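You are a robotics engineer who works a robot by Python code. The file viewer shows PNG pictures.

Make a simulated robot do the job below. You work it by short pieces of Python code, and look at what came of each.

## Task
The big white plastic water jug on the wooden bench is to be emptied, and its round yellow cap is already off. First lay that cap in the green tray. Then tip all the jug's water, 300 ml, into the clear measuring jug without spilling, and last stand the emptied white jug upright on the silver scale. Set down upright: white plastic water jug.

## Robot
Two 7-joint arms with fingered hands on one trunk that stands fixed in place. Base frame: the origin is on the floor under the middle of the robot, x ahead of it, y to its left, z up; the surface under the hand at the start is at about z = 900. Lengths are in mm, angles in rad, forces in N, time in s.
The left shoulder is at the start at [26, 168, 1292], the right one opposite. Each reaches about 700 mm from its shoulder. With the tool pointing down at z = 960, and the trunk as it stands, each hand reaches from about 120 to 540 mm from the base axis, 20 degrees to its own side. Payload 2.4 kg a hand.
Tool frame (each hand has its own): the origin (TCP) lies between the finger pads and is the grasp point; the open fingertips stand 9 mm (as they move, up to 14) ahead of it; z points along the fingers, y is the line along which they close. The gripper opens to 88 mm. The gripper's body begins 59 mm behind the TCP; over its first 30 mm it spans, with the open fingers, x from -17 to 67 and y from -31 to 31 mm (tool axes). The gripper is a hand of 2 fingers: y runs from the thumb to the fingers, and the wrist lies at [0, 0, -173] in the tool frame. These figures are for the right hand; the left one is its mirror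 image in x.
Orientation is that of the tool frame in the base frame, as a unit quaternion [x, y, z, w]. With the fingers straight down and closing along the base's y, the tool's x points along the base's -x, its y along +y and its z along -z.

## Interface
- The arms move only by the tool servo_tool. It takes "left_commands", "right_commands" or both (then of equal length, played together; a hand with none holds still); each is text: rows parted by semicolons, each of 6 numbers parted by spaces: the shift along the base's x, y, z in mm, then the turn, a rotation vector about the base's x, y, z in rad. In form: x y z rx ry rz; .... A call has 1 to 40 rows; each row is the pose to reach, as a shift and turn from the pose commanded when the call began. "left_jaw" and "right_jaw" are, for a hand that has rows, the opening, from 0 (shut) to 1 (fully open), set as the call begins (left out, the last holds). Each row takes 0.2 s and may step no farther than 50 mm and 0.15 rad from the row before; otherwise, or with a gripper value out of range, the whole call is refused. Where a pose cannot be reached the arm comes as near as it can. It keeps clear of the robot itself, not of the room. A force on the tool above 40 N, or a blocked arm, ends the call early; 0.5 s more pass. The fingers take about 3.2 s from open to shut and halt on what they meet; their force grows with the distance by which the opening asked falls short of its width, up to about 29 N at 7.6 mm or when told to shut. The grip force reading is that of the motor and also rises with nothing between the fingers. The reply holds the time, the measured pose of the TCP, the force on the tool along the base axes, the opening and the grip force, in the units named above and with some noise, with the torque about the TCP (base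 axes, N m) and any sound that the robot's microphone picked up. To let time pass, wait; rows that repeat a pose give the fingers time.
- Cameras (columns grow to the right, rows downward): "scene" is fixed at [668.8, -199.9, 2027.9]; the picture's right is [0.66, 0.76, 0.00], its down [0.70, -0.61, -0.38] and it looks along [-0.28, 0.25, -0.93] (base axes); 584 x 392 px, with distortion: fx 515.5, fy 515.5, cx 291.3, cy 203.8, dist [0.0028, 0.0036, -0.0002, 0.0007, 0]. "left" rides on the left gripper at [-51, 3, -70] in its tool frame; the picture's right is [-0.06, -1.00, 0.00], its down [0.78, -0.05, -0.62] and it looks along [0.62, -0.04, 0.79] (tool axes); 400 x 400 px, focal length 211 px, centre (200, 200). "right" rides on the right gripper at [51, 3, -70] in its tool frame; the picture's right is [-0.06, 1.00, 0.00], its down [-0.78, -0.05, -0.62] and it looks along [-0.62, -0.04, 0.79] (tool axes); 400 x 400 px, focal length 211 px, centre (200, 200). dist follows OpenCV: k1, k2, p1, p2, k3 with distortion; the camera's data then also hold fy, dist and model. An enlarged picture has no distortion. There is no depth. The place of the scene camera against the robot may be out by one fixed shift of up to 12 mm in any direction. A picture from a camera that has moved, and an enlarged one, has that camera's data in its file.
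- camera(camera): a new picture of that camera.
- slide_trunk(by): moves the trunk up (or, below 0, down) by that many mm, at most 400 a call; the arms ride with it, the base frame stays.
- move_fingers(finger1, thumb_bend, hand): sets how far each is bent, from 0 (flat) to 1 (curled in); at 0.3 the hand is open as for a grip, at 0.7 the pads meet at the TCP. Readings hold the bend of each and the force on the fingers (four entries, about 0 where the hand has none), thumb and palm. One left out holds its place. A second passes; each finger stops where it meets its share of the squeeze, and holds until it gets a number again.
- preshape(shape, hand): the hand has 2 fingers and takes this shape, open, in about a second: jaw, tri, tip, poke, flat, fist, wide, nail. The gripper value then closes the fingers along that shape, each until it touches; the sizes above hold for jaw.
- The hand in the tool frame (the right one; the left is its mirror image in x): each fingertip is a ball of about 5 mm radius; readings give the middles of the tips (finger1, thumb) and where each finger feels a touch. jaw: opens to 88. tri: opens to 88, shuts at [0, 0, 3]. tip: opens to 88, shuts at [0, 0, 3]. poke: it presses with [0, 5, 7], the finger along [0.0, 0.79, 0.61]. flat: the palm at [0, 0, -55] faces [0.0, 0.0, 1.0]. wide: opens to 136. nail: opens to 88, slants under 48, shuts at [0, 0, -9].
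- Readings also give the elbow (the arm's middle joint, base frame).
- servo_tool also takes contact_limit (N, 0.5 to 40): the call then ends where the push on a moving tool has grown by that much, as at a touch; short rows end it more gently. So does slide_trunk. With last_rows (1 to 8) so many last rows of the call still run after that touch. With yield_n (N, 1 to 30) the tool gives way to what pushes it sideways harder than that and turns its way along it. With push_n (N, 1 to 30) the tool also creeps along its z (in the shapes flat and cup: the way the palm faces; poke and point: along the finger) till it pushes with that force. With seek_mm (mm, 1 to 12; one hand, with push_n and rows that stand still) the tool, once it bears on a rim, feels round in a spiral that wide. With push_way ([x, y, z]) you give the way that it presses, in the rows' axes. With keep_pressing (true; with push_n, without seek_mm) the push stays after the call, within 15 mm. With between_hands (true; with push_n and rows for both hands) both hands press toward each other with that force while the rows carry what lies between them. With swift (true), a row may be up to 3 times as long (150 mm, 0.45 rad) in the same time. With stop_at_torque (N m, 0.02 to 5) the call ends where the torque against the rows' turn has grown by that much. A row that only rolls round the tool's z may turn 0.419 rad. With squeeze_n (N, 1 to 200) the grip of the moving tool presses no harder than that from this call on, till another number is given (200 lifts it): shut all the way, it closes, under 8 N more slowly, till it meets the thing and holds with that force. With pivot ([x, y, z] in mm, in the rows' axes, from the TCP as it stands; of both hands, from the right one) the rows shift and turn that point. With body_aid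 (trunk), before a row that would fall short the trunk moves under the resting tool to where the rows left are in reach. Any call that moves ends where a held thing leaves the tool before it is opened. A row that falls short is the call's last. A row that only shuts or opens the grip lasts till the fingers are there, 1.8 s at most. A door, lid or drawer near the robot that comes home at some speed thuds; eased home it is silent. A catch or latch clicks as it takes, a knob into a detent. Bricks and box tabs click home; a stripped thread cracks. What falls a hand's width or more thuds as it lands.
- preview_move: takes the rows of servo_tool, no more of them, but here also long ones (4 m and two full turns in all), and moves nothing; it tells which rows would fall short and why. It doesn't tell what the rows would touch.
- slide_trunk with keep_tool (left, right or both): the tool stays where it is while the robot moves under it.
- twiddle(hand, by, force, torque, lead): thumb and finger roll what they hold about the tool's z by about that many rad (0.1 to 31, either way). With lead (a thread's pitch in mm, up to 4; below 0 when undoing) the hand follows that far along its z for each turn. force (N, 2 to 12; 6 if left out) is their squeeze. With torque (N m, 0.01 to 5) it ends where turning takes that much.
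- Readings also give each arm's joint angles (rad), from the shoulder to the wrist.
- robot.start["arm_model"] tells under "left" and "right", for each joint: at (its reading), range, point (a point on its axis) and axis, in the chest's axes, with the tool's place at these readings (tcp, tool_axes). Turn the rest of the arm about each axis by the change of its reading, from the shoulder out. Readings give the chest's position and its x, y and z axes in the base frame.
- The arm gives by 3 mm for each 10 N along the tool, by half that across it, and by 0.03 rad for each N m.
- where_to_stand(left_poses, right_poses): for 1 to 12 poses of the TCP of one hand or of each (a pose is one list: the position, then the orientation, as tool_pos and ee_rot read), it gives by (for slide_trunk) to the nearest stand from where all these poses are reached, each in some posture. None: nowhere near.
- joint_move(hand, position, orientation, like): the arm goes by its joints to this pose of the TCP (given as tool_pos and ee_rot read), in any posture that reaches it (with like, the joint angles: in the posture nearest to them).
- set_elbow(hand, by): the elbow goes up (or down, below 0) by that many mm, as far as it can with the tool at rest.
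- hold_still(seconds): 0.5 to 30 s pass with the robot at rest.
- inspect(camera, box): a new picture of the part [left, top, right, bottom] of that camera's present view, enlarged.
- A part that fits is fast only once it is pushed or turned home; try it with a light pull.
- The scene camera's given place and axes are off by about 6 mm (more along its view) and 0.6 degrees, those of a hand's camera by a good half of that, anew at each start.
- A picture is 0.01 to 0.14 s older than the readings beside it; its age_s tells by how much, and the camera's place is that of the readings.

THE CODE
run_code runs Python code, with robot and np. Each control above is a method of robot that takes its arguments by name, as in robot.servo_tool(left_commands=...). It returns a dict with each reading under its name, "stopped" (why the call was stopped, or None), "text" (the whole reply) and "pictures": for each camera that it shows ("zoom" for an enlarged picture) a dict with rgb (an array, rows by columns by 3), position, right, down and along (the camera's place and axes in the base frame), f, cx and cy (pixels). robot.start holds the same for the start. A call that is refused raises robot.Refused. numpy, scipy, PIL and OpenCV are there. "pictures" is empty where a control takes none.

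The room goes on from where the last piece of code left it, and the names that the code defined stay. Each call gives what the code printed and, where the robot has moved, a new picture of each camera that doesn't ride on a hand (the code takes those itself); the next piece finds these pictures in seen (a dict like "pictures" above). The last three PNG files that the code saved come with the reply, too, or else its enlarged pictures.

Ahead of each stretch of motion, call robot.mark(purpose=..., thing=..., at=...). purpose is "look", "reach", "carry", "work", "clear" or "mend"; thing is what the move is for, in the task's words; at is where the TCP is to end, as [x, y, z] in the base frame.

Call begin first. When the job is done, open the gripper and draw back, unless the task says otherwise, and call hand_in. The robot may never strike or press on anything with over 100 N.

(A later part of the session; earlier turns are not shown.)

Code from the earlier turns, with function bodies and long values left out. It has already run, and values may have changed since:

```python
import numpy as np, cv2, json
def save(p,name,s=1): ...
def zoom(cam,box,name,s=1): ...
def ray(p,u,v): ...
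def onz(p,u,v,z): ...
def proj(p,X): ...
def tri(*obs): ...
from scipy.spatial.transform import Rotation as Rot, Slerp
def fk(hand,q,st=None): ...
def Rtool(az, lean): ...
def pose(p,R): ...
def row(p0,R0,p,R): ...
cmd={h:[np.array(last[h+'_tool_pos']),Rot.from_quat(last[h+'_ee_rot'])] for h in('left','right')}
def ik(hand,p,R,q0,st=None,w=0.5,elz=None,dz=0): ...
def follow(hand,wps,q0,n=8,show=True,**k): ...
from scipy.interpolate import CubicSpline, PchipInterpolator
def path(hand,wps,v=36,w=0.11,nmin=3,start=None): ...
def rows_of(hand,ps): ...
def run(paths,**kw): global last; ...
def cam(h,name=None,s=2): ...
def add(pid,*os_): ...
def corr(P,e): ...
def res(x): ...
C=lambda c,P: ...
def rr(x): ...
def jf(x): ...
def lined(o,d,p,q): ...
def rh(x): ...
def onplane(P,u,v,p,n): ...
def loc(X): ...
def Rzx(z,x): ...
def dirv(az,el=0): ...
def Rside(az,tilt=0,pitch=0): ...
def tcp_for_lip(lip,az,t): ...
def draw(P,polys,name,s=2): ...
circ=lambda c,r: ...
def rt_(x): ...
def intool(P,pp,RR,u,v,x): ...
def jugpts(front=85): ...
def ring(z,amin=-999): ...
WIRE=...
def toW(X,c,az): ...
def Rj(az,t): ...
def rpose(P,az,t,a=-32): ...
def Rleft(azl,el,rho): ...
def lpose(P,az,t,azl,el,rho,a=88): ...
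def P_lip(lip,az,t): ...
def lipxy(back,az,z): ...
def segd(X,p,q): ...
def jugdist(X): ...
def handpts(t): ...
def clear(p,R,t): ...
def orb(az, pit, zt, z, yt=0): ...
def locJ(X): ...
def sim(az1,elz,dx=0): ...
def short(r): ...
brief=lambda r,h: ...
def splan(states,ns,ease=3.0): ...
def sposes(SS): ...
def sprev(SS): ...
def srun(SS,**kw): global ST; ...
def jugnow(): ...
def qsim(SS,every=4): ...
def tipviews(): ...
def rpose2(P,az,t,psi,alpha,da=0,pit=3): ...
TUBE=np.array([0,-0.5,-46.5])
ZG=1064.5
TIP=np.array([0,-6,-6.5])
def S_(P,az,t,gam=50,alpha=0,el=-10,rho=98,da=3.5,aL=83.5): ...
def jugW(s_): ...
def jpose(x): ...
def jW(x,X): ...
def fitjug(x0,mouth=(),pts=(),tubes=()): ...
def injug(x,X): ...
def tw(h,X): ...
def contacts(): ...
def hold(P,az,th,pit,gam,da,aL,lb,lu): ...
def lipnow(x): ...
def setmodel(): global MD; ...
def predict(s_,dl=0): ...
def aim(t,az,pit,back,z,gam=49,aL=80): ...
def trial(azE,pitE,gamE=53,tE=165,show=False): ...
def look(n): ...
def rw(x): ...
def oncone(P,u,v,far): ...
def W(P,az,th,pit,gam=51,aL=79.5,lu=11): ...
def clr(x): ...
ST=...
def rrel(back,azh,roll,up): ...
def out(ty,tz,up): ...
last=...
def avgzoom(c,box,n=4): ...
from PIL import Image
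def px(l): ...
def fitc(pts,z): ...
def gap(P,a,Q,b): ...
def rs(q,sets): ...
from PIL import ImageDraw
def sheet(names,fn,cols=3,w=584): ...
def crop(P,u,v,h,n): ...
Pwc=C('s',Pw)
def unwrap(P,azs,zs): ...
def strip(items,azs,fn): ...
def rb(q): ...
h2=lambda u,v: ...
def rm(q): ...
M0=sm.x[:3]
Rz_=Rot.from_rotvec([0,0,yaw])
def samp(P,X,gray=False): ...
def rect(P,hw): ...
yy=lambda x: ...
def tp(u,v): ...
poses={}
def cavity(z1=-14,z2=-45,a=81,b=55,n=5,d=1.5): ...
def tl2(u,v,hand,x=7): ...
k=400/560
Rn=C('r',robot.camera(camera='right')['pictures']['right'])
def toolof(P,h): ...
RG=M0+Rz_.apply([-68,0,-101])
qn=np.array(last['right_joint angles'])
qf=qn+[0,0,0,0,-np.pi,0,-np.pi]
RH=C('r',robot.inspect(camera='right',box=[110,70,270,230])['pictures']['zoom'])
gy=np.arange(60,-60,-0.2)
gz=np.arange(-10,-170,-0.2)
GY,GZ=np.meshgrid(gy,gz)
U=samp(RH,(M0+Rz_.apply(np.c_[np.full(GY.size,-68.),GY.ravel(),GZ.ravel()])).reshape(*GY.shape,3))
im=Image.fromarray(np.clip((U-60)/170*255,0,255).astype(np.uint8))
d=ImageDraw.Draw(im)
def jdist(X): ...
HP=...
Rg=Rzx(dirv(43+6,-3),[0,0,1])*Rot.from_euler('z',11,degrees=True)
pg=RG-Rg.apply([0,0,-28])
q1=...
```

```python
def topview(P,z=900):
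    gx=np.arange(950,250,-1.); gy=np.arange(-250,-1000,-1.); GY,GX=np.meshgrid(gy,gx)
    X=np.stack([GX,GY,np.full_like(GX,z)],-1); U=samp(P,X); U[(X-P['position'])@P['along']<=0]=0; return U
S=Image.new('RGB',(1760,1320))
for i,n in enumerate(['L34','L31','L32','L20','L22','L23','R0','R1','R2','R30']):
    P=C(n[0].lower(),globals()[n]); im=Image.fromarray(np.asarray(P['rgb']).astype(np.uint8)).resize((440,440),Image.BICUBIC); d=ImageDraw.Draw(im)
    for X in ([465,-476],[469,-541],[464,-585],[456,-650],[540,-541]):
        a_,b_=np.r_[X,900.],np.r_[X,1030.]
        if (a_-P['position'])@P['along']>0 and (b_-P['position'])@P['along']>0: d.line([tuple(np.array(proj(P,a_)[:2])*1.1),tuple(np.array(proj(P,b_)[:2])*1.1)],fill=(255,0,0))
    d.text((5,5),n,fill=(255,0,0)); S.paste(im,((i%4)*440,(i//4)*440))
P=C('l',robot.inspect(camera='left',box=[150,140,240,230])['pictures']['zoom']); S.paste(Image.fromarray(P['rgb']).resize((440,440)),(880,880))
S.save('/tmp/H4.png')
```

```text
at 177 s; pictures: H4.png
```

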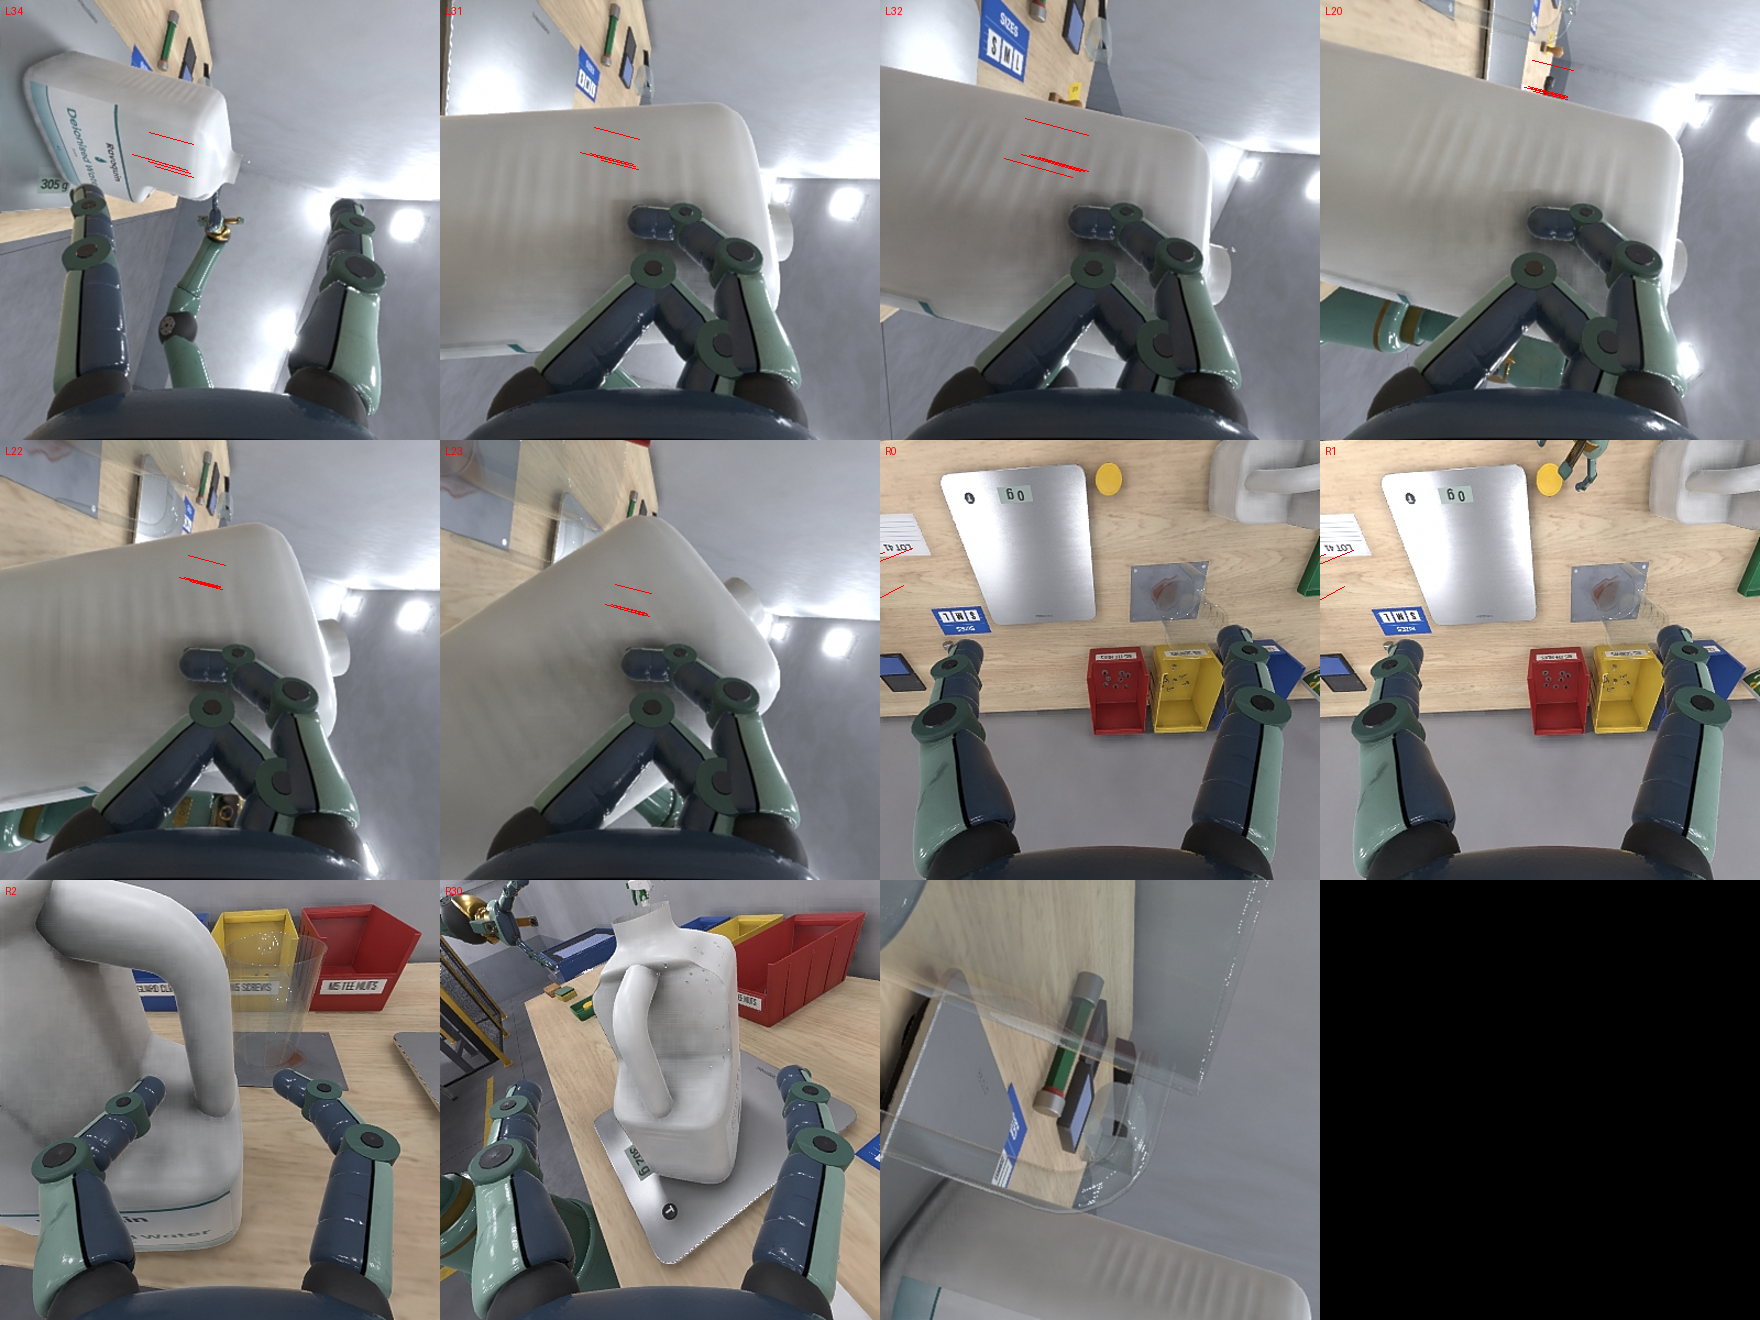

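```python
items=[]
for n in [k for k,v in globals().items() if isinstance(v,dict) and 'rgb' in v and k[0] in 'LR' and k[1:].isdigit() and k not in('L1','L2')]:
    P=C(n[0].lower(),globals()[n]); X=np.array([465,-600,950.])
    if (X-P['position'])@P['along']<=0: continue
    u,v=proj(P,X)[:2]
    if 0<u<400 and 0<v<400 and int(n[1:])<=21: items.append((n,P,u,v))
print([i[0] for i in items])
S=Image.new('RGB',(1750,350*((len(items)+4)//5)))
for i,(n,P,u,v) in enumerate(items):
    im=Image.fromarray(np.asarray(P['rgb']).astype(np.uint8)).resize((1600,1600),Image.BICUBIC); d=ImageDraw.Draw(im)
    for X in ([464,-585],):
        d.line([tuple(np.array(proj(P,np.r_[X,900.])[:2])*4),tuple(np.array(proj(P,np.r_[X,1030.])[:2])*4)],fill=(255,0,0))
    im=im.crop((int(u*4-175),int(v*4-175),int(u*4+175),int(v*4+175))); ImageDraw.Draw(im).text((5,5),n,fill=(255,0,0)); S.paste(im,((i%5)*350,(i//5)*350))
S.save('/tmp/H5.png')
```

```text
['L7', 'L8', 'L9', 'L10', 'L11', 'L12', 'L13', 'L14', 'L15', 'L16', 'L17', 'L18', 'L19', 'L20', 'L21']
at 177 s; pictures: H5.png
```

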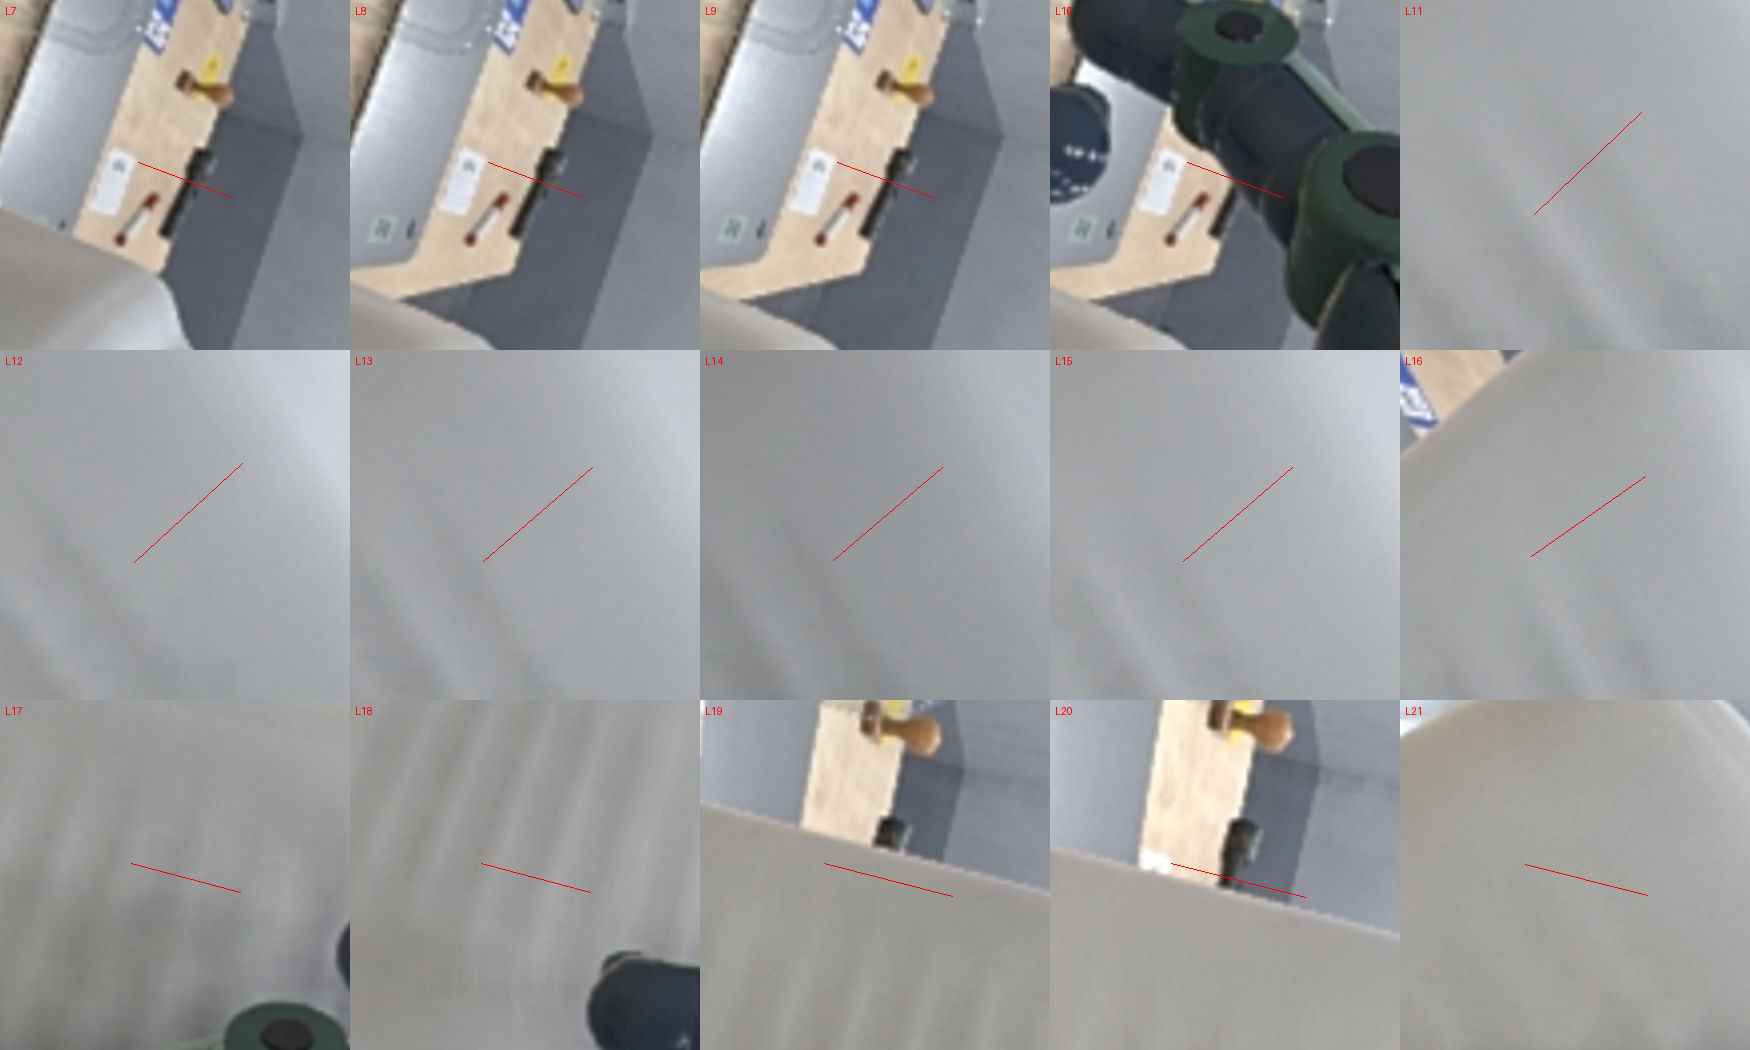

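```python
def hold2(s):
    # s: P(3), az, hand roll, pitch, gam, da, aL, lb, lu, left elevation
    rp_,lp2=hold(s[:3],*s[3:11]); tip=lp2[0]+lp2[1].apply(TIP)
    Rl2=Rleft(s[3]-180+s[6],s[11],98)
    return rp_,(tip-Rl2.apply(TIP),Rl2)
def plan2(states,ns,ease=3.0):
    K_=np.array(states,float); t=np.r_[0,np.cumsum(ns)]; F=PchipInterpolator(t,K_); n=int(t[-1]); k=np.arange(n)+.5
    sp=np.minimum(1,np.minimum(k,n-k)/ease); return F(np.cumsum(sp)/sp.sum()*t[-1])
def poses2(SS):
    H_=[hold2(s) for s in SS]; return {'right':[h[0] for h in H_],'left':[h[1] for h in H_]}
WL=WIRE-[0,0,1153.7]      # jug outline, origin at the mouth
def jug2(s,lag,hm=101):
    R=Rot.from_euler('ZYX',[s[3],s[5],max(s[4]-lag,0)],degrees=True); return s[:3]+R.apply([0,0,hm]),R
def sd(X,a,b):
    t=np.clip((X-a)@(b-a)/np.dot(b-a,b-a),0,1); return np.linalg.norm(X-a-t[:,None]*(b-a),axis=1).min()
def mclr(X):
    dz=np.maximum(X[:,2]-1051,0)
    return min(np.hypot(np.maximum(np.hypot(X[:,0]-615,X[:,1]-101.5)-68,0),dz).min(),np.hypot(np.maximum(np.hypot(X[:,0]-528,X[:,1]-89)-24,0),dz).min())
def chk(SS,qr,ql,every=3,lag=33):
    for i,s in enumerate(SS):
        (pr,Rr),(pl,Rl2)=hold2(s); qr,er=ik('right',pr,Rr,qr); ql,el=ik('left',pl,Rl2,ql)
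        if i%every==0 or i==len(SS)-1:
            m,R=jug2(s,lag); X=m+R.apply(WL); jr=fk('right',qr)[2]; jl=fk('left',ql)[2]
            print(i,'th',round(s[4]),'mouth',np.round(m),'clr',round(mclr(X)),'zmin',round(X[:,2].min()),'xmin',round(X[:,0].min()),'arms',round(sd(X,jr[3],jr[5])),round(sd(X,jl[3],jl[5])),'hand',round(mclr(pr+Rr.apply(HP))),'qr',np.round(qr[3:],2),round(er,1),'ql',np.round(ql[3:],2),round(el,1))
    return qr,ql
S0_=np.array([475.8,-231.3,1073,43,18,0,70,-1,86,3,12,-20.])
KS=[S0_,[468,-212,1122,50,28,0,62,0,82,2,12,-16],[452,-110,1152,61,58,0,54,0,82,2,12,-12],[465,20,1153,73,93,0,50,0,82,2,12,-12],[500,110,1152,79,128,0,49,0,82,2,12,-12],[520,118,1157,79,153,0,49,0,82,2,12,-12],[540,115,1170,79,173,0,49,0,82,2,12,-12],[588,106,1185,79,203,0,51,0,82,2,12,-12]]
SS=plan2(KS,[6,8,8,8,6,6,8])
ql=np.array(last['left_joint angles'])
for p,R in path('left',[(np.array([445,120,1135.]),Rleft(-50,-15,98)),hold2(S0_)[1]]): ql,e=ik('left',p,R,ql)
print(ql,e)
chk(SS,q1,ql)
P2_=poses2([S0_,SS[-1]])
print(robot.where_to_stand(left_poses=[np.r_[p,R.as_quat()].tolist() for p,R in P2_['left']],right_poses=[np.r_[p,R.as_quat()].tolist() for p,R in P2_['right']])['text'])
```

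```text
[ 1.316 -0.076 -1.752  0.661 -0.201  0.378 -1.412] 0.0008710314200961272
0 th 18 mouth [ 476. -231. 1176.] clr 198 zmin 926 xmin 382 arms 100 116 hand 294 qr [ 0.94 -1.03  1.65 -2.81] 0.0 ql [ 0.68 -0.2   0.37 -1.41] 0.0
3 th 21 mouth [ 473. -227. 1199.] clr 196 zmin 950 xmin 381 arms 99 117 hand 290 qr [ 1.01 -1.    1.65 -2.68] 0.0 ql [ 0.86 -0.19  0.3  -1.39] 0.0
6 th 28 mouth [ 468. -213. 1222.] clr 187 zmin 973 xmin 378 arms 98 120 hand 280 qr [ 1.1  -0.94  1.63 -2.5 ] 0.0 ql [ 1.06 -0.19  0.23 -1.37] 0.0
9 th 37 mouth [ 467. -188. 1238.] clr 159 zmin 985 xmin 363 arms 98 127 hand 259 qr [ 1.23 -0.89  1.55 -2.29] 0.0 ql [ 1.28 -0.19  0.17 -1.39] 0.0
12 th 51 mouth [ 480. -153. 1246.] clr 122 zmin 990 xmin 331 arms 98 131 hand 222 qr [ 1.39 -0.86  1.4  -2.05] 0.0 ql [ 1.49 -0.2   0.15 -1.4 ] 0.0
15 th 64 mouth [ 499. -112. 1239.] clr 87 zmin 994 xmin 308 arms 98 130 hand 181 qr [ 1.46 -0.85  1.25 -1.85] 0.0 ql [ 1.61 -0.2   0.15 -1.42] 0.0
18 th 78 mouth [ 524.  -59. 1224.] clr 57 zmin 1006 xmin 296 arms 98 129 hand 138 qr [ 1.47 -0.87  1.11 -1.66] 0.0 ql [ 1.68 -0.2   0.19 -1.44] 0.0
21 th 92 mouth [ 547.   -8. 1205.] clr 40 zmin 1026 xmin 293 arms 97 128 hand 103 qr [ 1.44 -0.89  0.95 -1.47] 0.0 ql [ 1.69 -0.19  0.26 -1.46] 0.0
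24 th 106 mouth [ 570.   39. 1182.] clr 44 zmin 1053 xmin 304 arms 97 112 hand 85 qr [ 1.39 -0.92  0.79 -1.28] 0.0 ql [ 1.63 -0.17  0.35 -1.49] 0.0
27 th 120 mouth [ 591.   80. 1157.] clr 45 zmin 1086 xmin 328 arms 97 103 hand 50 qr [ 1.3  -0.94  0.63 -1.07] 0.0 ql [ 1.52 -0.15  0.45 -1.51] 0.0
30 th 134 mouth [ 602.   94. 1133.] clr 34 zmin 1085 xmin 337 arms 97 102 hand 36 qr [ 1.29 -0.94  0.45 -0.8 ] 0.0 ql [ 1.43 -0.15  0.51 -1.51] 0.0
33 th 147 mouth [ 606.  100. 1113.] clr 29 zmin 1080 xmin 346 arms 98 101 hand 35 qr [ 1.31 -0.91  0.24 -0.47] 0.0 ql [ 1.35 -0.15  0.55 -1.5 ] 0.0
36 th 159 mouth [ 606.  102. 1100.] clr 31 zmin 1082 xmin 361 arms 98 102 hand 41 qr [ 1.31 -0.78  0.06 -0.2 ] 0.0 ql [ 1.29 -0.16  0.58 -1.48] 0.0
39 th 169 mouth [ 604.  102. 1095.] clr 29 zmin 1080 xmin 381 arms 98 108 hand 52 qr [ 1.31 -0.58 -0.04 -0.01] 0.0 ql [ 1.24 -0.17  0.6  -1.45] 0.0
42 th 181 mouth [ 603.  103. 1089.] clr 27 zmin 1078 xmin 411 arms 98 120 hand 64 qr [ 1.25 -0.36 -0.06  0.15] 0.0 ql [ 1.15 -0.18  0.63 -1.43] 0.0
45 th 193 mouth [ 604.  103. 1086.] clr 27 zmin 1078 xmin 452 arms 98 131 hand 72 qr [ 1.12 -0.16  0.02  0.34] 0.0 ql [ 1.03 -0.18  0.66 -1.41] 0.0
48 th 202 mouth [ 605.  103. 1085.] clr 30 zmin 1081 xmin 490 arms 98 130 hand 76 qr [ 0.96 -0.04  0.16  0.53] 0.0 ql [ 0.9  -0.18  0.69 -1.4 ] 0.0
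49 th 203 mouth [ 605.  103. 1086.] clr 31 zmin 1082 xmin 493 arms 98 130 hand 76 qr [ 0.94 -0.03  0.17  0.55] 0.0 ql [ 0.89 -0.18  0.7  -1.4 ] 0.0
by: -200.0
at 177 s; pictures: scene
```

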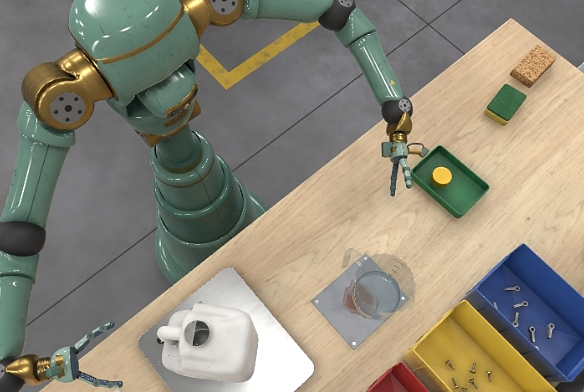

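```python
pq=lambda p,R:np.r_[p,R.as_quat()].tolist()
for h in('left','right'):
    for j in(0,1): print(h,j,robot.where_to_stand(**{h+'_poses':[pq(*P2_[h][j])]})['text'])
for gam,el,lb,lu in ((70,-20,3,12),(72,-25,8,15),(74,-28,10,18),(66,-25,10,15)):
    s=S0_.copy(); s[6]=gam; s[11]=el; s[9]=lb; s[10]=lu
    PL=path('left',[(np.array([445,120,1140.]),Rleft(-50,-15,98)),hold2(s)[1]])
    print(gam,el,lb,lu,robot.preview_move(left_commands=rows_of('left',PL))['text'],robot.where_to_stand(left_poses=[pq(*PL[-1])])['text'])
```

```text
left 0 by: -200.0
left 1 by: -100.0
right 0 by: -200.0
right 1 by: -100.0
70 -20 3 12 every row is in reach
left fingertips at the last pose, as now bent (base frame): [[526.0, -165.0, 1030.0], [551.0, -189.0, 1121.0]] by: -200.0
72 -25 8 15 every row is in reach
left fingertips at the last pose, as now bent (base frame): [[520.0, -157.0, 1034.0], [549.0, -188.0, 1122.0]] by: -200.0
74 -28 10 18 every row is in reach
left fingertips at the last pose, as now bent (base frame): [[517.0, -154.0, 1038.0], [549.0, -188.0, 1124.0]] by: -200.0
66 -25 10 15 every row is in reach
left fingertips at the last pose, as now bent (base frame): [[520.0, -155.0, 1034.0], [546.0, -188.0, 1122.0]] by: -200.0
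at 177 s; pictures: scene
```

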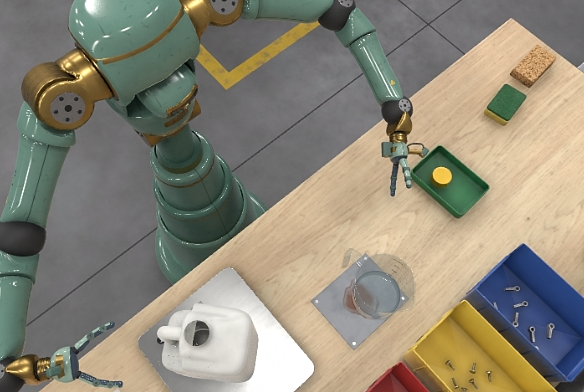

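```python
RG=M0+Rz_.apply([-71,0,-99])
Rg=Rzx(dirv(43+6,-3),[0,0,1])*Rot.from_euler('z',11,degrees=True); pg=RG-Rg.apply([0,0,-30])
Rp=Rzx(dirv(57,-6),[0,0,1])*Rot.from_euler('z',12,degrees=True); pp=pg-115*dirv(56)+[0,0,35]
q1,e=ik('right',pp,Rp,qf); print(pp,q1,e)
robot.mark(purpose='mend',thing='white plastic water jug (water left in it)',at=np.round(pp).tolist())
r=robot.joint_move(hand='right',position=pp.tolist(),orientation=Rp.as_quat().tolist(),like=q1.tolist()); last=r
print(r['text'])
cmd['right']=[pp.copy(),Rp]
R31=robot.camera(camera='right')['pictures']['right']; Image.fromarray(R31['rgb']).resize((800,800),Image.LANCZOS).save('/tmp/H6.png')
```

```text
[ 379.23  -352.463 1108.016] [ 0.129  0.76   0.416  1.291 -1.054  1.511 -2.765] 0.0013098339853485656
clock: 181.6
left_tool_pos: [489.5, 269.3, 1045.0]
left_ee_rot: [-0.38, 0.69, -0.574, 0.221]
left_contact_force: [0.7, -0.2, 0.0]
left_torque: [0.01, -0.03, -0.02]
left_gripper_width: 86.8
left_grasp_force: 0.1
left_shape: jaw
left_bend: [0.3, 0.31]
left_finger forces: [0.1, 0.0, 0.0, 0.1, 0.1, 0.0]
left_fingertips: [[0.1, 48.3, 3.5], [0.2, -49.1, 2.7]]
left_joint angles: [0.698, 1.089, -1.045, 1.337, -0.131, 0.496, -1.772]
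left_elbow: [129.5, 394.8, 1188.2]
right_tool_pos: [379.8, -352.2, 1107.6]
right_ee_rot: [0.686, 0.285, 0.552, -0.379]
right_contact_force: [1.4, -0.7, -0.4]
right_torque: [0.0, 0.01, 0.0]
right_gripper_width: 87.2
right_grasp_force: 0.1
right_shape: jaw
right_bend: [0.3, 0.3]
right_finger forces: [0.1, 0.1, 0.1, 0.0, 0.1, 0.0]
right_fingertips: [[-0.4, 48.4, 3.1], [0.1, -50.0, 3.8]]
right_joint angles: [0.129, 0.77, 0.407, 1.286, -1.038, 1.508, -2.77]
right_elbow: [70.3, -364.1, 1109.0]
trunk travel left (down, up): [-522.0, 328.0]
chest position: [8.8, -1.2, 1293.2]
chest axes: [[0.9996, 0.0, -0.0271], [0.0, 1.0, 0.0001], [0.0271, -0.0001, 0.9996]]
at 182 s; pictures: scene, H6.png
```

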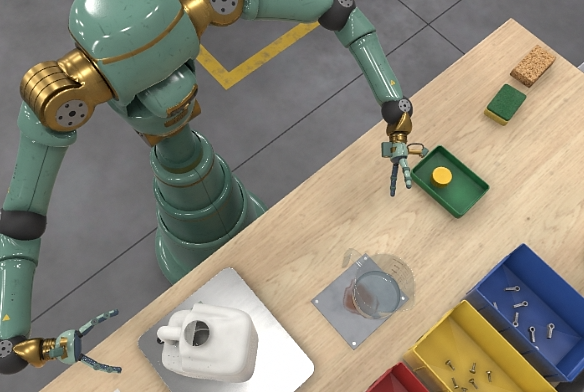

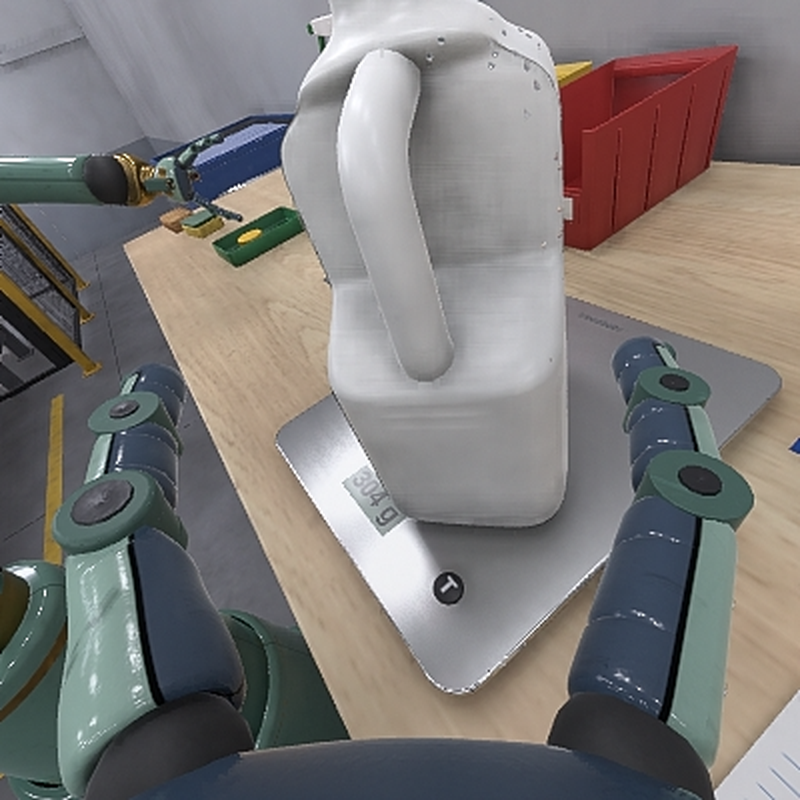

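```python
Rn=C('r',R31)
for a_,b_ in [((340,180),(409,180)),((362,260),(424,255)),((387,330),(443,320))]:
    o=[]
    for u,v in (a_,b_):
        d=Rn['along']+Rn['right']*(u/2-Rn['cx'])/Rn['f']+Rn['down']*(v/2-Rn['cy'])/Rn['f']; dl_=Rz_.inv().apply(d); ol=Rz_.inv().apply(Rn['position']-M0); t=(-71-ol[0])/dl_[0]; o.append(ol+t*dl_)
    print(np.round(o,1).tolist(),np.round(np.mean(o,0),1))
S0_=np.array([475.8,-231.3,1074.5,43,18,0,69,0,86,4,12,-21.])
sA=S0_.copy(); sA[8]=103
lA=hold2(sA)[1]
PLl=path('left',[(np.array([448,125,1135.]),Rleft(-48,-15,98)),(np.array([505,-60,1115.]),Rleft(-60,-19,98)),lA])
PLr=path('right',[(pg-45*dirv(49)+[0,0,6],Rg),(pg,Rg)],nmin=len(PLl))
print(len(PLl),len(PLr))
HPl=np.array([[x,y,z] for x in(-10,10) for y in(-31,31) for z in(2,-35)]+[[x,y,z] for x in(17,-67) for y in(-31,31) for z in(-59,-91)])
for (p,R),(p2,R2_) in zip(PLl,PLr):
    X=p+R.apply(HPl); print(np.round(p),round(mclr(X)),round(jdist(X).min()),'handle in right tool',np.round(R2_.inv().apply(RG-p2)))
print(robot.preview_move(left_commands=rows_of('left',PLl),right_commands=rows_of('right',PLr))['text'])
```

```text
[[-71.0, 10.1, -48.6], [-71.0, -12.6, -53.1]] [-71.   -1.2 -50.8]
[[-71.0, 12.2, -77.0], [-71.0, -11.6, -78.7]] [-71.    0.3 -77.9]
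[[-71.0, 12.0, -109.8], [-71.0, -13.0, -107.4]] [ -71.    -0.5 -108.6]
17 17
[ 487.  264. 1050.] 131 383 handle in right tool [-24.   3.  87.]
[ 479.  250. 1063.] 130 370 handle in right tool [-22.   3.  83.]
[ 468.  227. 1085.] 127 348 handle in right tool [-20.   2.  76.]
[ 458.  199. 1107.] 113 321 handle in right tool [-17.   2.  68.]
[ 452.  170. 1124.] 103 293 handle in right tool [-14.   1.  59.]
[ 448.  141. 1134.] 92 264 handle in right tool [-11.   1.  51.]
[ 449.  110. 1135.] 80 233 handle in right tool [-9.  0. 42.]
[ 455.   78. 1133.] 71 200 handle in right tool [-7.  0. 34.]
[ 465.   44. 1130.] 68 165 handle in right tool [-5.  0. 26.]
[ 477.   10. 1126.] 57 129 handle in right tool [-4.  1. 18.]
[ 491.  -23. 1121.] 51 94 handle in right tool [-3.  1.  9.]
[ 504.  -56. 1116.] 55 61 handle in right tool [-2.  1.  1.]
[ 515.  -87. 1109.] 62 35 handle in right tool [-1.  1. -8.]
[ 528. -118. 1098.] 71 20 handle in right tool [ -0.   1. -17.]
[ 540. -142. 1088.] 79 12 handle in right tool [  0.   0. -24.]
[ 547. -157. 1081.] 87 7 handle in right tool [  0.   0. -29.]
[ 549. -162. 1079.] 90 6 handle in right tool [ -0.   0. -30.]
every row is in reach
left fingertips at the last pose, as now bent (base frame): [[537.0, -152.0, 1031.0], [562.0, -178.0, 1122.0]]
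right fingertips at the last pose, as now bent (base frame): [[481.0, -287.0, 1064.0], [409.0, -222.0, 1082.0]]
at 182 s; pictures: scene
```

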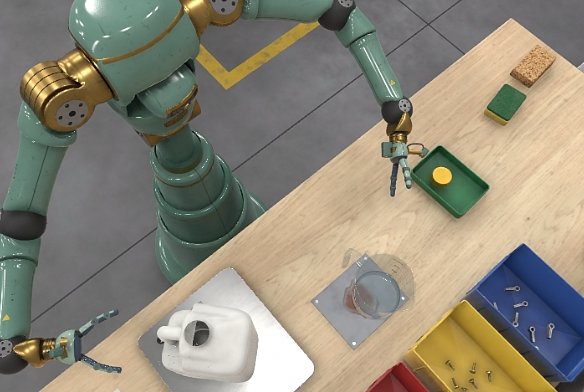

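```python
sA[8]=106; lA=hold2(sA)[1]
PLl=path('left',[(np.array([448,125,1135.]),Rleft(-48,-15,98)),(np.array([507,-58,1115.]),Rleft(-60,-19,98)),lA])
PLr=path('right',[(pg-45*dirv(49)+[0,0,6],Rg),(pg,Rg)],nmin=len(PLl))
robot.mark(purpose='mend',thing='white plastic water jug (water left in it)',at=np.round(pg).tolist())
r=robot.preshape(shape='fist',hand='left'); print(r['left_bend'],r['left_fingertips'],r['left_finger forces'])
run({'left':PLl,'right':PLr},right_jaw=0.5,squeeze_n=16)
print(last['left_bend'],last['right_bend'])
def trio(box,fn='/tmp/T.png'):
    global ZS,RS,LS
    ZS=robot.inspect(camera='scene',box=box)['pictures']['zoom']; RS=robot.camera(camera='right')['pictures']['right']; LS=robot.camera(camera='left')['pictures']['left']
    S=Image.new('RGB',(1200,1400)); S.paste(Image.fromarray(ZS['rgb']).resize((1168,782),Image.BICUBIC),(0,0))
    S.paste(Image.fromarray(RS['rgb']).resize((600,600),Image.BICUBIC),(0,800)); S.paste(Image.fromarray(LS['rgb']).resize((600,600),Image.BICUBIC),(600,800)); S.save(fn)
trio([120,270,300,390])
```

```text
[0.76, 0.63] [[0.2, -5.3, 2.0], [-0.7, -8.6, -0.8]] [0.0, 0.1, 0.0, 0.1, 0.0, 0.0]
t 187.2 stopped None
right {'tool_pos': [443.4, -257.4, 1072.7], 'contact_force': [0.1, 0.4, -0.4], 'mean force': None, 'torque': [-0.02, 0.01, 0.03], 'finger forces': [0.0, 0.1, 0.0, 0.0, 0.0, 0.0], 'fingertips': [[0.0, 26.6, 2.4], [0.2, -27.7, 2.8]], 'touch': None, 'joint angles': [0.178, 0.522, 0.234, 1.449, -1.236, 1.138, -2.754], 'elbow': [86.7, -306.3, 1069.7]}
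left {'tool_pos': [552.7, -162.1, 1077.6], 'contact_force': [-0.9, 0.2, 0.1], 'mean force': None, 'torque': [-0.02, 0.01, -0.01], 'finger forces': [0.0, 0.0, 0.0, 0.0, 0.0, 0.0], 'fingertips': [[0.5, -10.2, -1.3], [0.3, -13.5, -4.6]], 'touch': None, 'joint angles': [1.309, -0.131, -1.714, 0.461, -0.243, 0.539, -1.419], 'elbow': [280.7, 104.7, 1217.0]}
[0.8, 0.53] [0.5, 0.5]
at 187 s; pictures: scene, T.png
```

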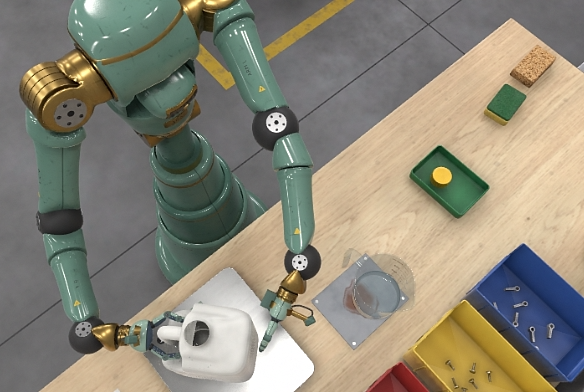

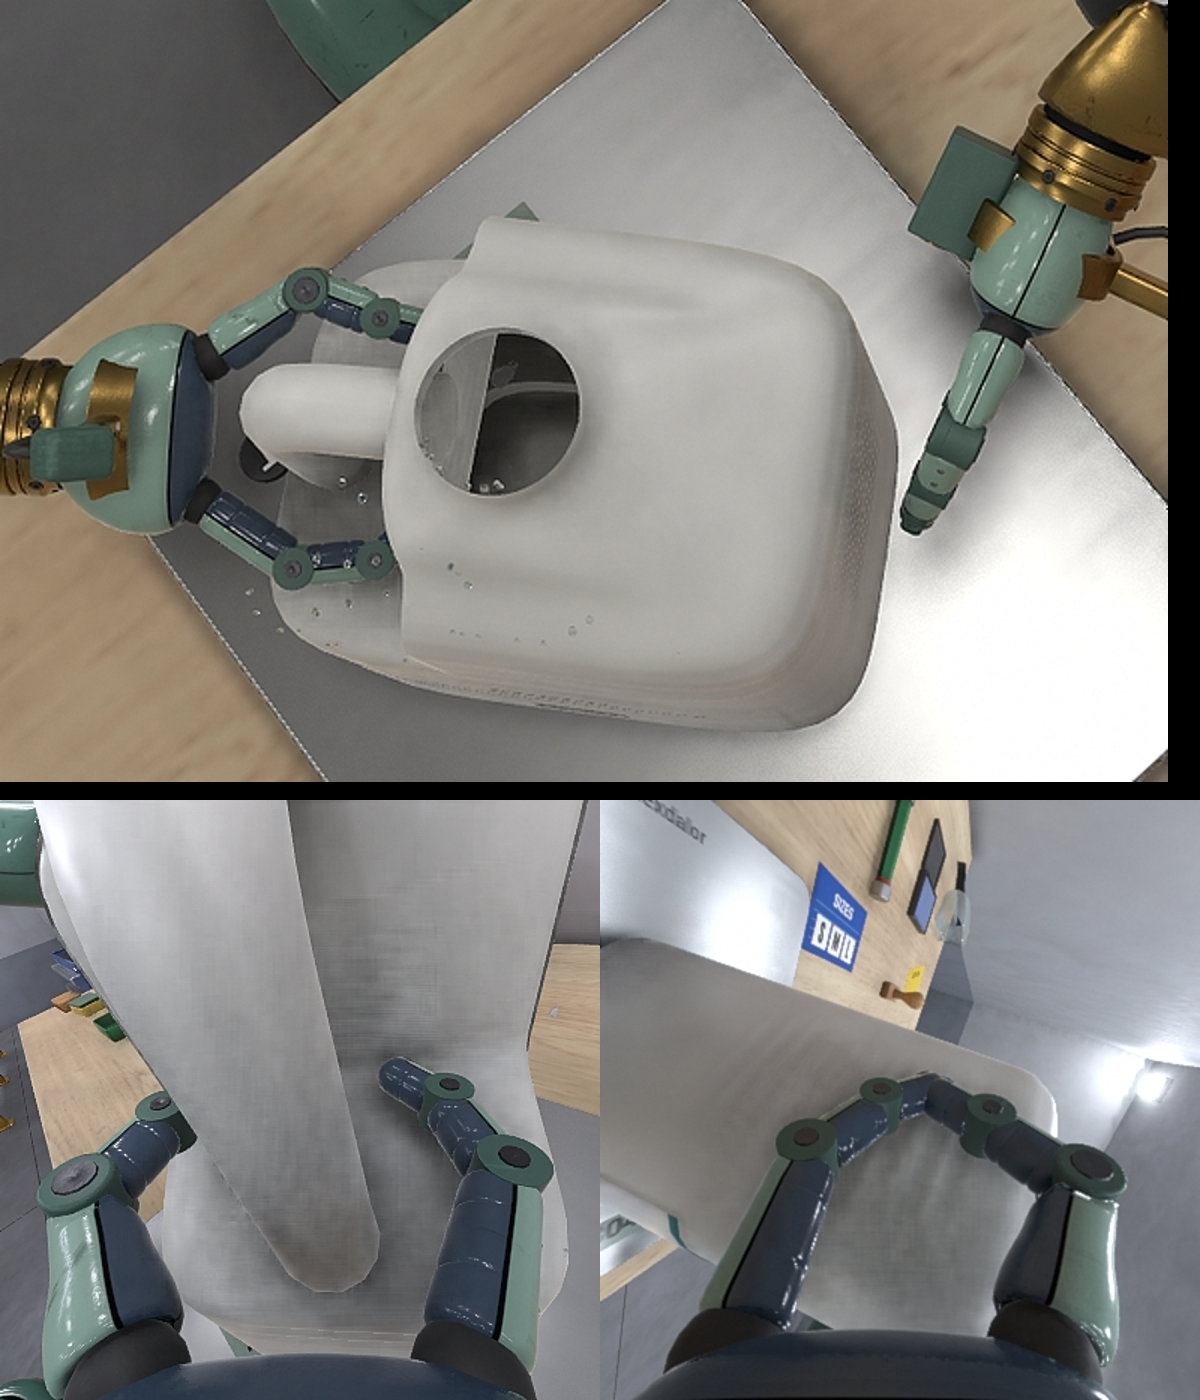

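```python
def fb(r,h): print(h,{k:r.get(h+'_'+k) for k in('bend','fingertips','finger forces','touch','contact_force','grasp_force','shape')})
r=robot.move_fingers(finger1=1.0,thumb_bend=0.45,hand='left'); fb(r,'left')
r=robot.move_fingers(finger1=0.85,thumb_bend=0.55,hand='right'); last=r; fb(r,'right'); fb(r,'left')
trio([120,270,300,390])
```

```text
left {'bend': [0.99, 0.38], 'fingertips': [[-0.7, -13.0, -28.6], [0.7, -30.5, 2.0]], 'finger forces': [0.0, 0.0, 0.0, 0.0, 0.0, 0.0], 'touch': None, 'contact_force': [0.4, -0.1, 0.9], 'grasp_force': 0.1, 'shape': 'fingers'}
right {'bend': [0.88, 0.44], 'fingertips': [[0.6, -11.5, -12.4], [0.5, -22.2, 3.2]], 'finger forces': [0.7, 0.0, 0.1, 0.1, 0.0, 0.0], 'touch': [[-0.8, 3.8, -20.1], None], 'contact_force': [0.7, 0.1, -1.1], 'grasp_force': 0.6, 'shape': 'fingers'}
left {'bend': [1.0, 0.41], 'fingertips': [[-0.1, -14.3, -29.6], [0.0, -25.7, 0.2]], 'finger forces': [0.0, 0.0, 0.1, 0.1, 0.0, 0.1], 'touch': None, 'contact_force': [-1.0, -0.3, -0.3], 'grasp_force': 0.1, 'shape': 'fingers'}
at 190 s; pictures: scene, T.png
```

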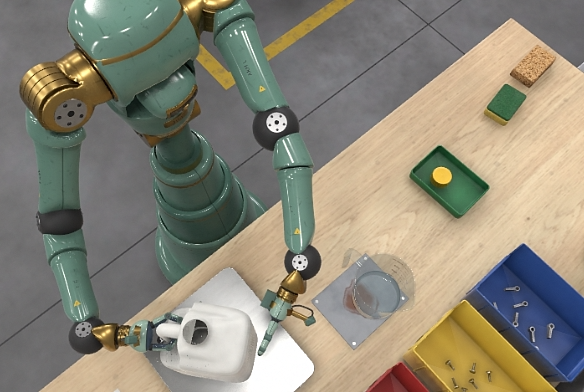

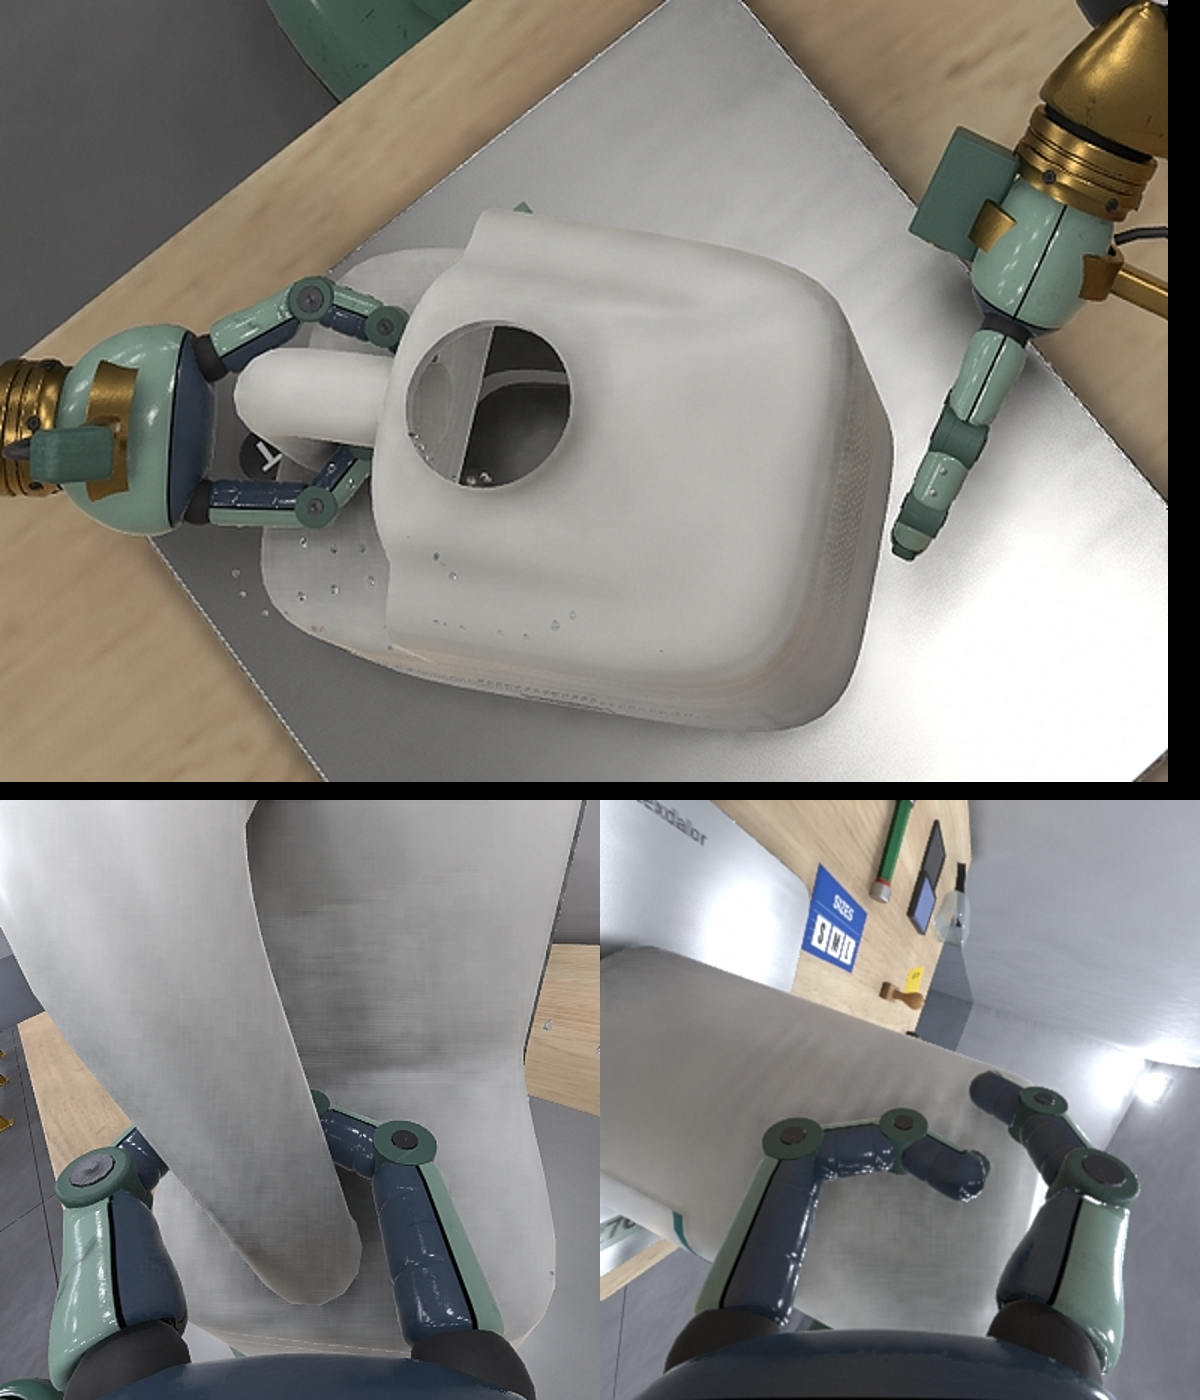

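```python
TIP=np.array([0,-25.,0]); TUBE=np.array([0,-3.,-46.5])
S0_=np.array([472.8,-231.5,1074.5,41.5,20,0,71,1,88,3,13,-22.])
(pr,Rr),(pl,Rl_)=hold2(S0_)
h0=cmd['right'][0]+cmd['right'][1].apply([0,-4.5,-32]); h1=pr+Rr.apply(TUBE); print(h0,h1)
sl=Slerp([0,1],Rot.concatenate([cmd['right'][1],Rr])); n=8
PLr=[]
for k in range(1,n+1):
    s=k/n; s=s*s*(3-2*s); R=sl(min(1,s*1.15)); tl_=np.array([0,-4.5,-32])*(1-s**1.5)+TUBE*s**1.5
    PLr.append((h0+(h1-h0)*s-R.apply(tl_),R))
    print(np.round(Rot.from_euler('z',-41.5,degrees=True).apply(PLr[-1][0]+R.apply([0,-22,3])-S0_[:3]),1))
PLl=path('left',[(pl,Rl_)],nmin=n)
print(robot.preview_move(left_commands=rows_of('left',PLl),right_commands=rows_of('right',PLr))['text'].split('\n')[0])
```

```text
[ 419.268 -278.309 1075.548] [ 421.122 -277.221 1074.5  ]
[-38.7  22.6   3.1]
[-39.   24.2   4.7]
[-38.9  26.6   7.1]
[-38.7  29.5  10.2]
[-38.6  32.6  13.8]
[-38.6  35.4  17.2]
[-36.9  36.8  18.2]
[-36.1  37.3  18.4]
every row is in reach
at 194 s; pictures: scene
```

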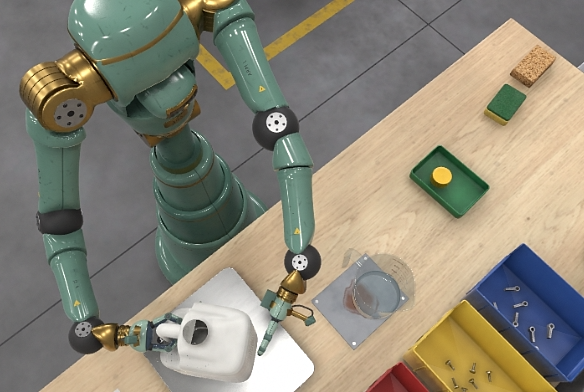

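```python
robot.mark(purpose='mend',thing='white plastic water jug (take hold again)',at=np.round(pr).tolist())
run({'left':PLl,'right':PLr},contact_limit=18)
fb(last,'right'); fb(last,'left')
trio([120,270,300,390])
```

```text
t 196.0 stopped None
right {'tool_pos': [440.4, -236.0, 1084.4], 'contact_force': [-0.7, -1.9, -0.3], 'mean force': None, 'torque': [-0.04, 0.01, -0.04], 'finger forces': [0.0, 0.0, 0.0, 0.0, 0.7, 1.7], 'fingertips': [[0.2, -9.2, -10.4], [-0.6, -17.6, 1.1]], 'touch': [None, [2.3, -18.3, -50.9]], 'joint angles': [0.449, 0.478, 0.134, 0.988, -0.979, 1.587, -2.787], 'elbow': [149.1, -297.6, 1088.6]}
left {'tool_pos': [530.2, -163.0, 1064.9], 'contact_force': [1.6, 1.0, 0.5], 'mean force': None, 'torque': [-0.01, 0.0, 0.03], 'finger forces': [0.0, 0.0, 0.0, 0.1, 2.5, 0.1], 'fingertips': [[-0.1, -14.3, -29.6], [-0.2, -25.2, 0.3]], 'touch': [None, [3.8, -26.3, 4.6]], 'joint angles': [1.321, -0.007, -1.773, 0.777, -0.265, 0.337, -1.349], 'elbow': [285.7, 139.1, 1215.1]}
right {'bend': [0.85, 0.56], 'fingertips': [[0.2, -9.2, -10.4], [-0.6, -17.6, 1.1]], 'finger forces': [0.0, 0.0, 0.0, 0.0, 0.7, 1.7], 'touch': [None, [2.3, -18.3, -50.9]], 'contact_force': [-0.7, -1.9, -0.3], 'grasp_force': 1.5, 'shape': 'fingers'}
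left {'bend': [1.0, 0.42], 'fingertips': [[-0.1, -14.3, -29.6], [-0.2, -25.2, 0.3]], 'finger forces': [0.0, 0.0, 0.0, 0.1, 2.5, 0.1], 'touch': [None, [3.8, -26.3, 4.6]], 'contact_force': [1.6, 1.0, 0.5], 'grasp_force': 1.3, 'shape': 'fingers'}
at 196 s; pictures: scene, T.png
```

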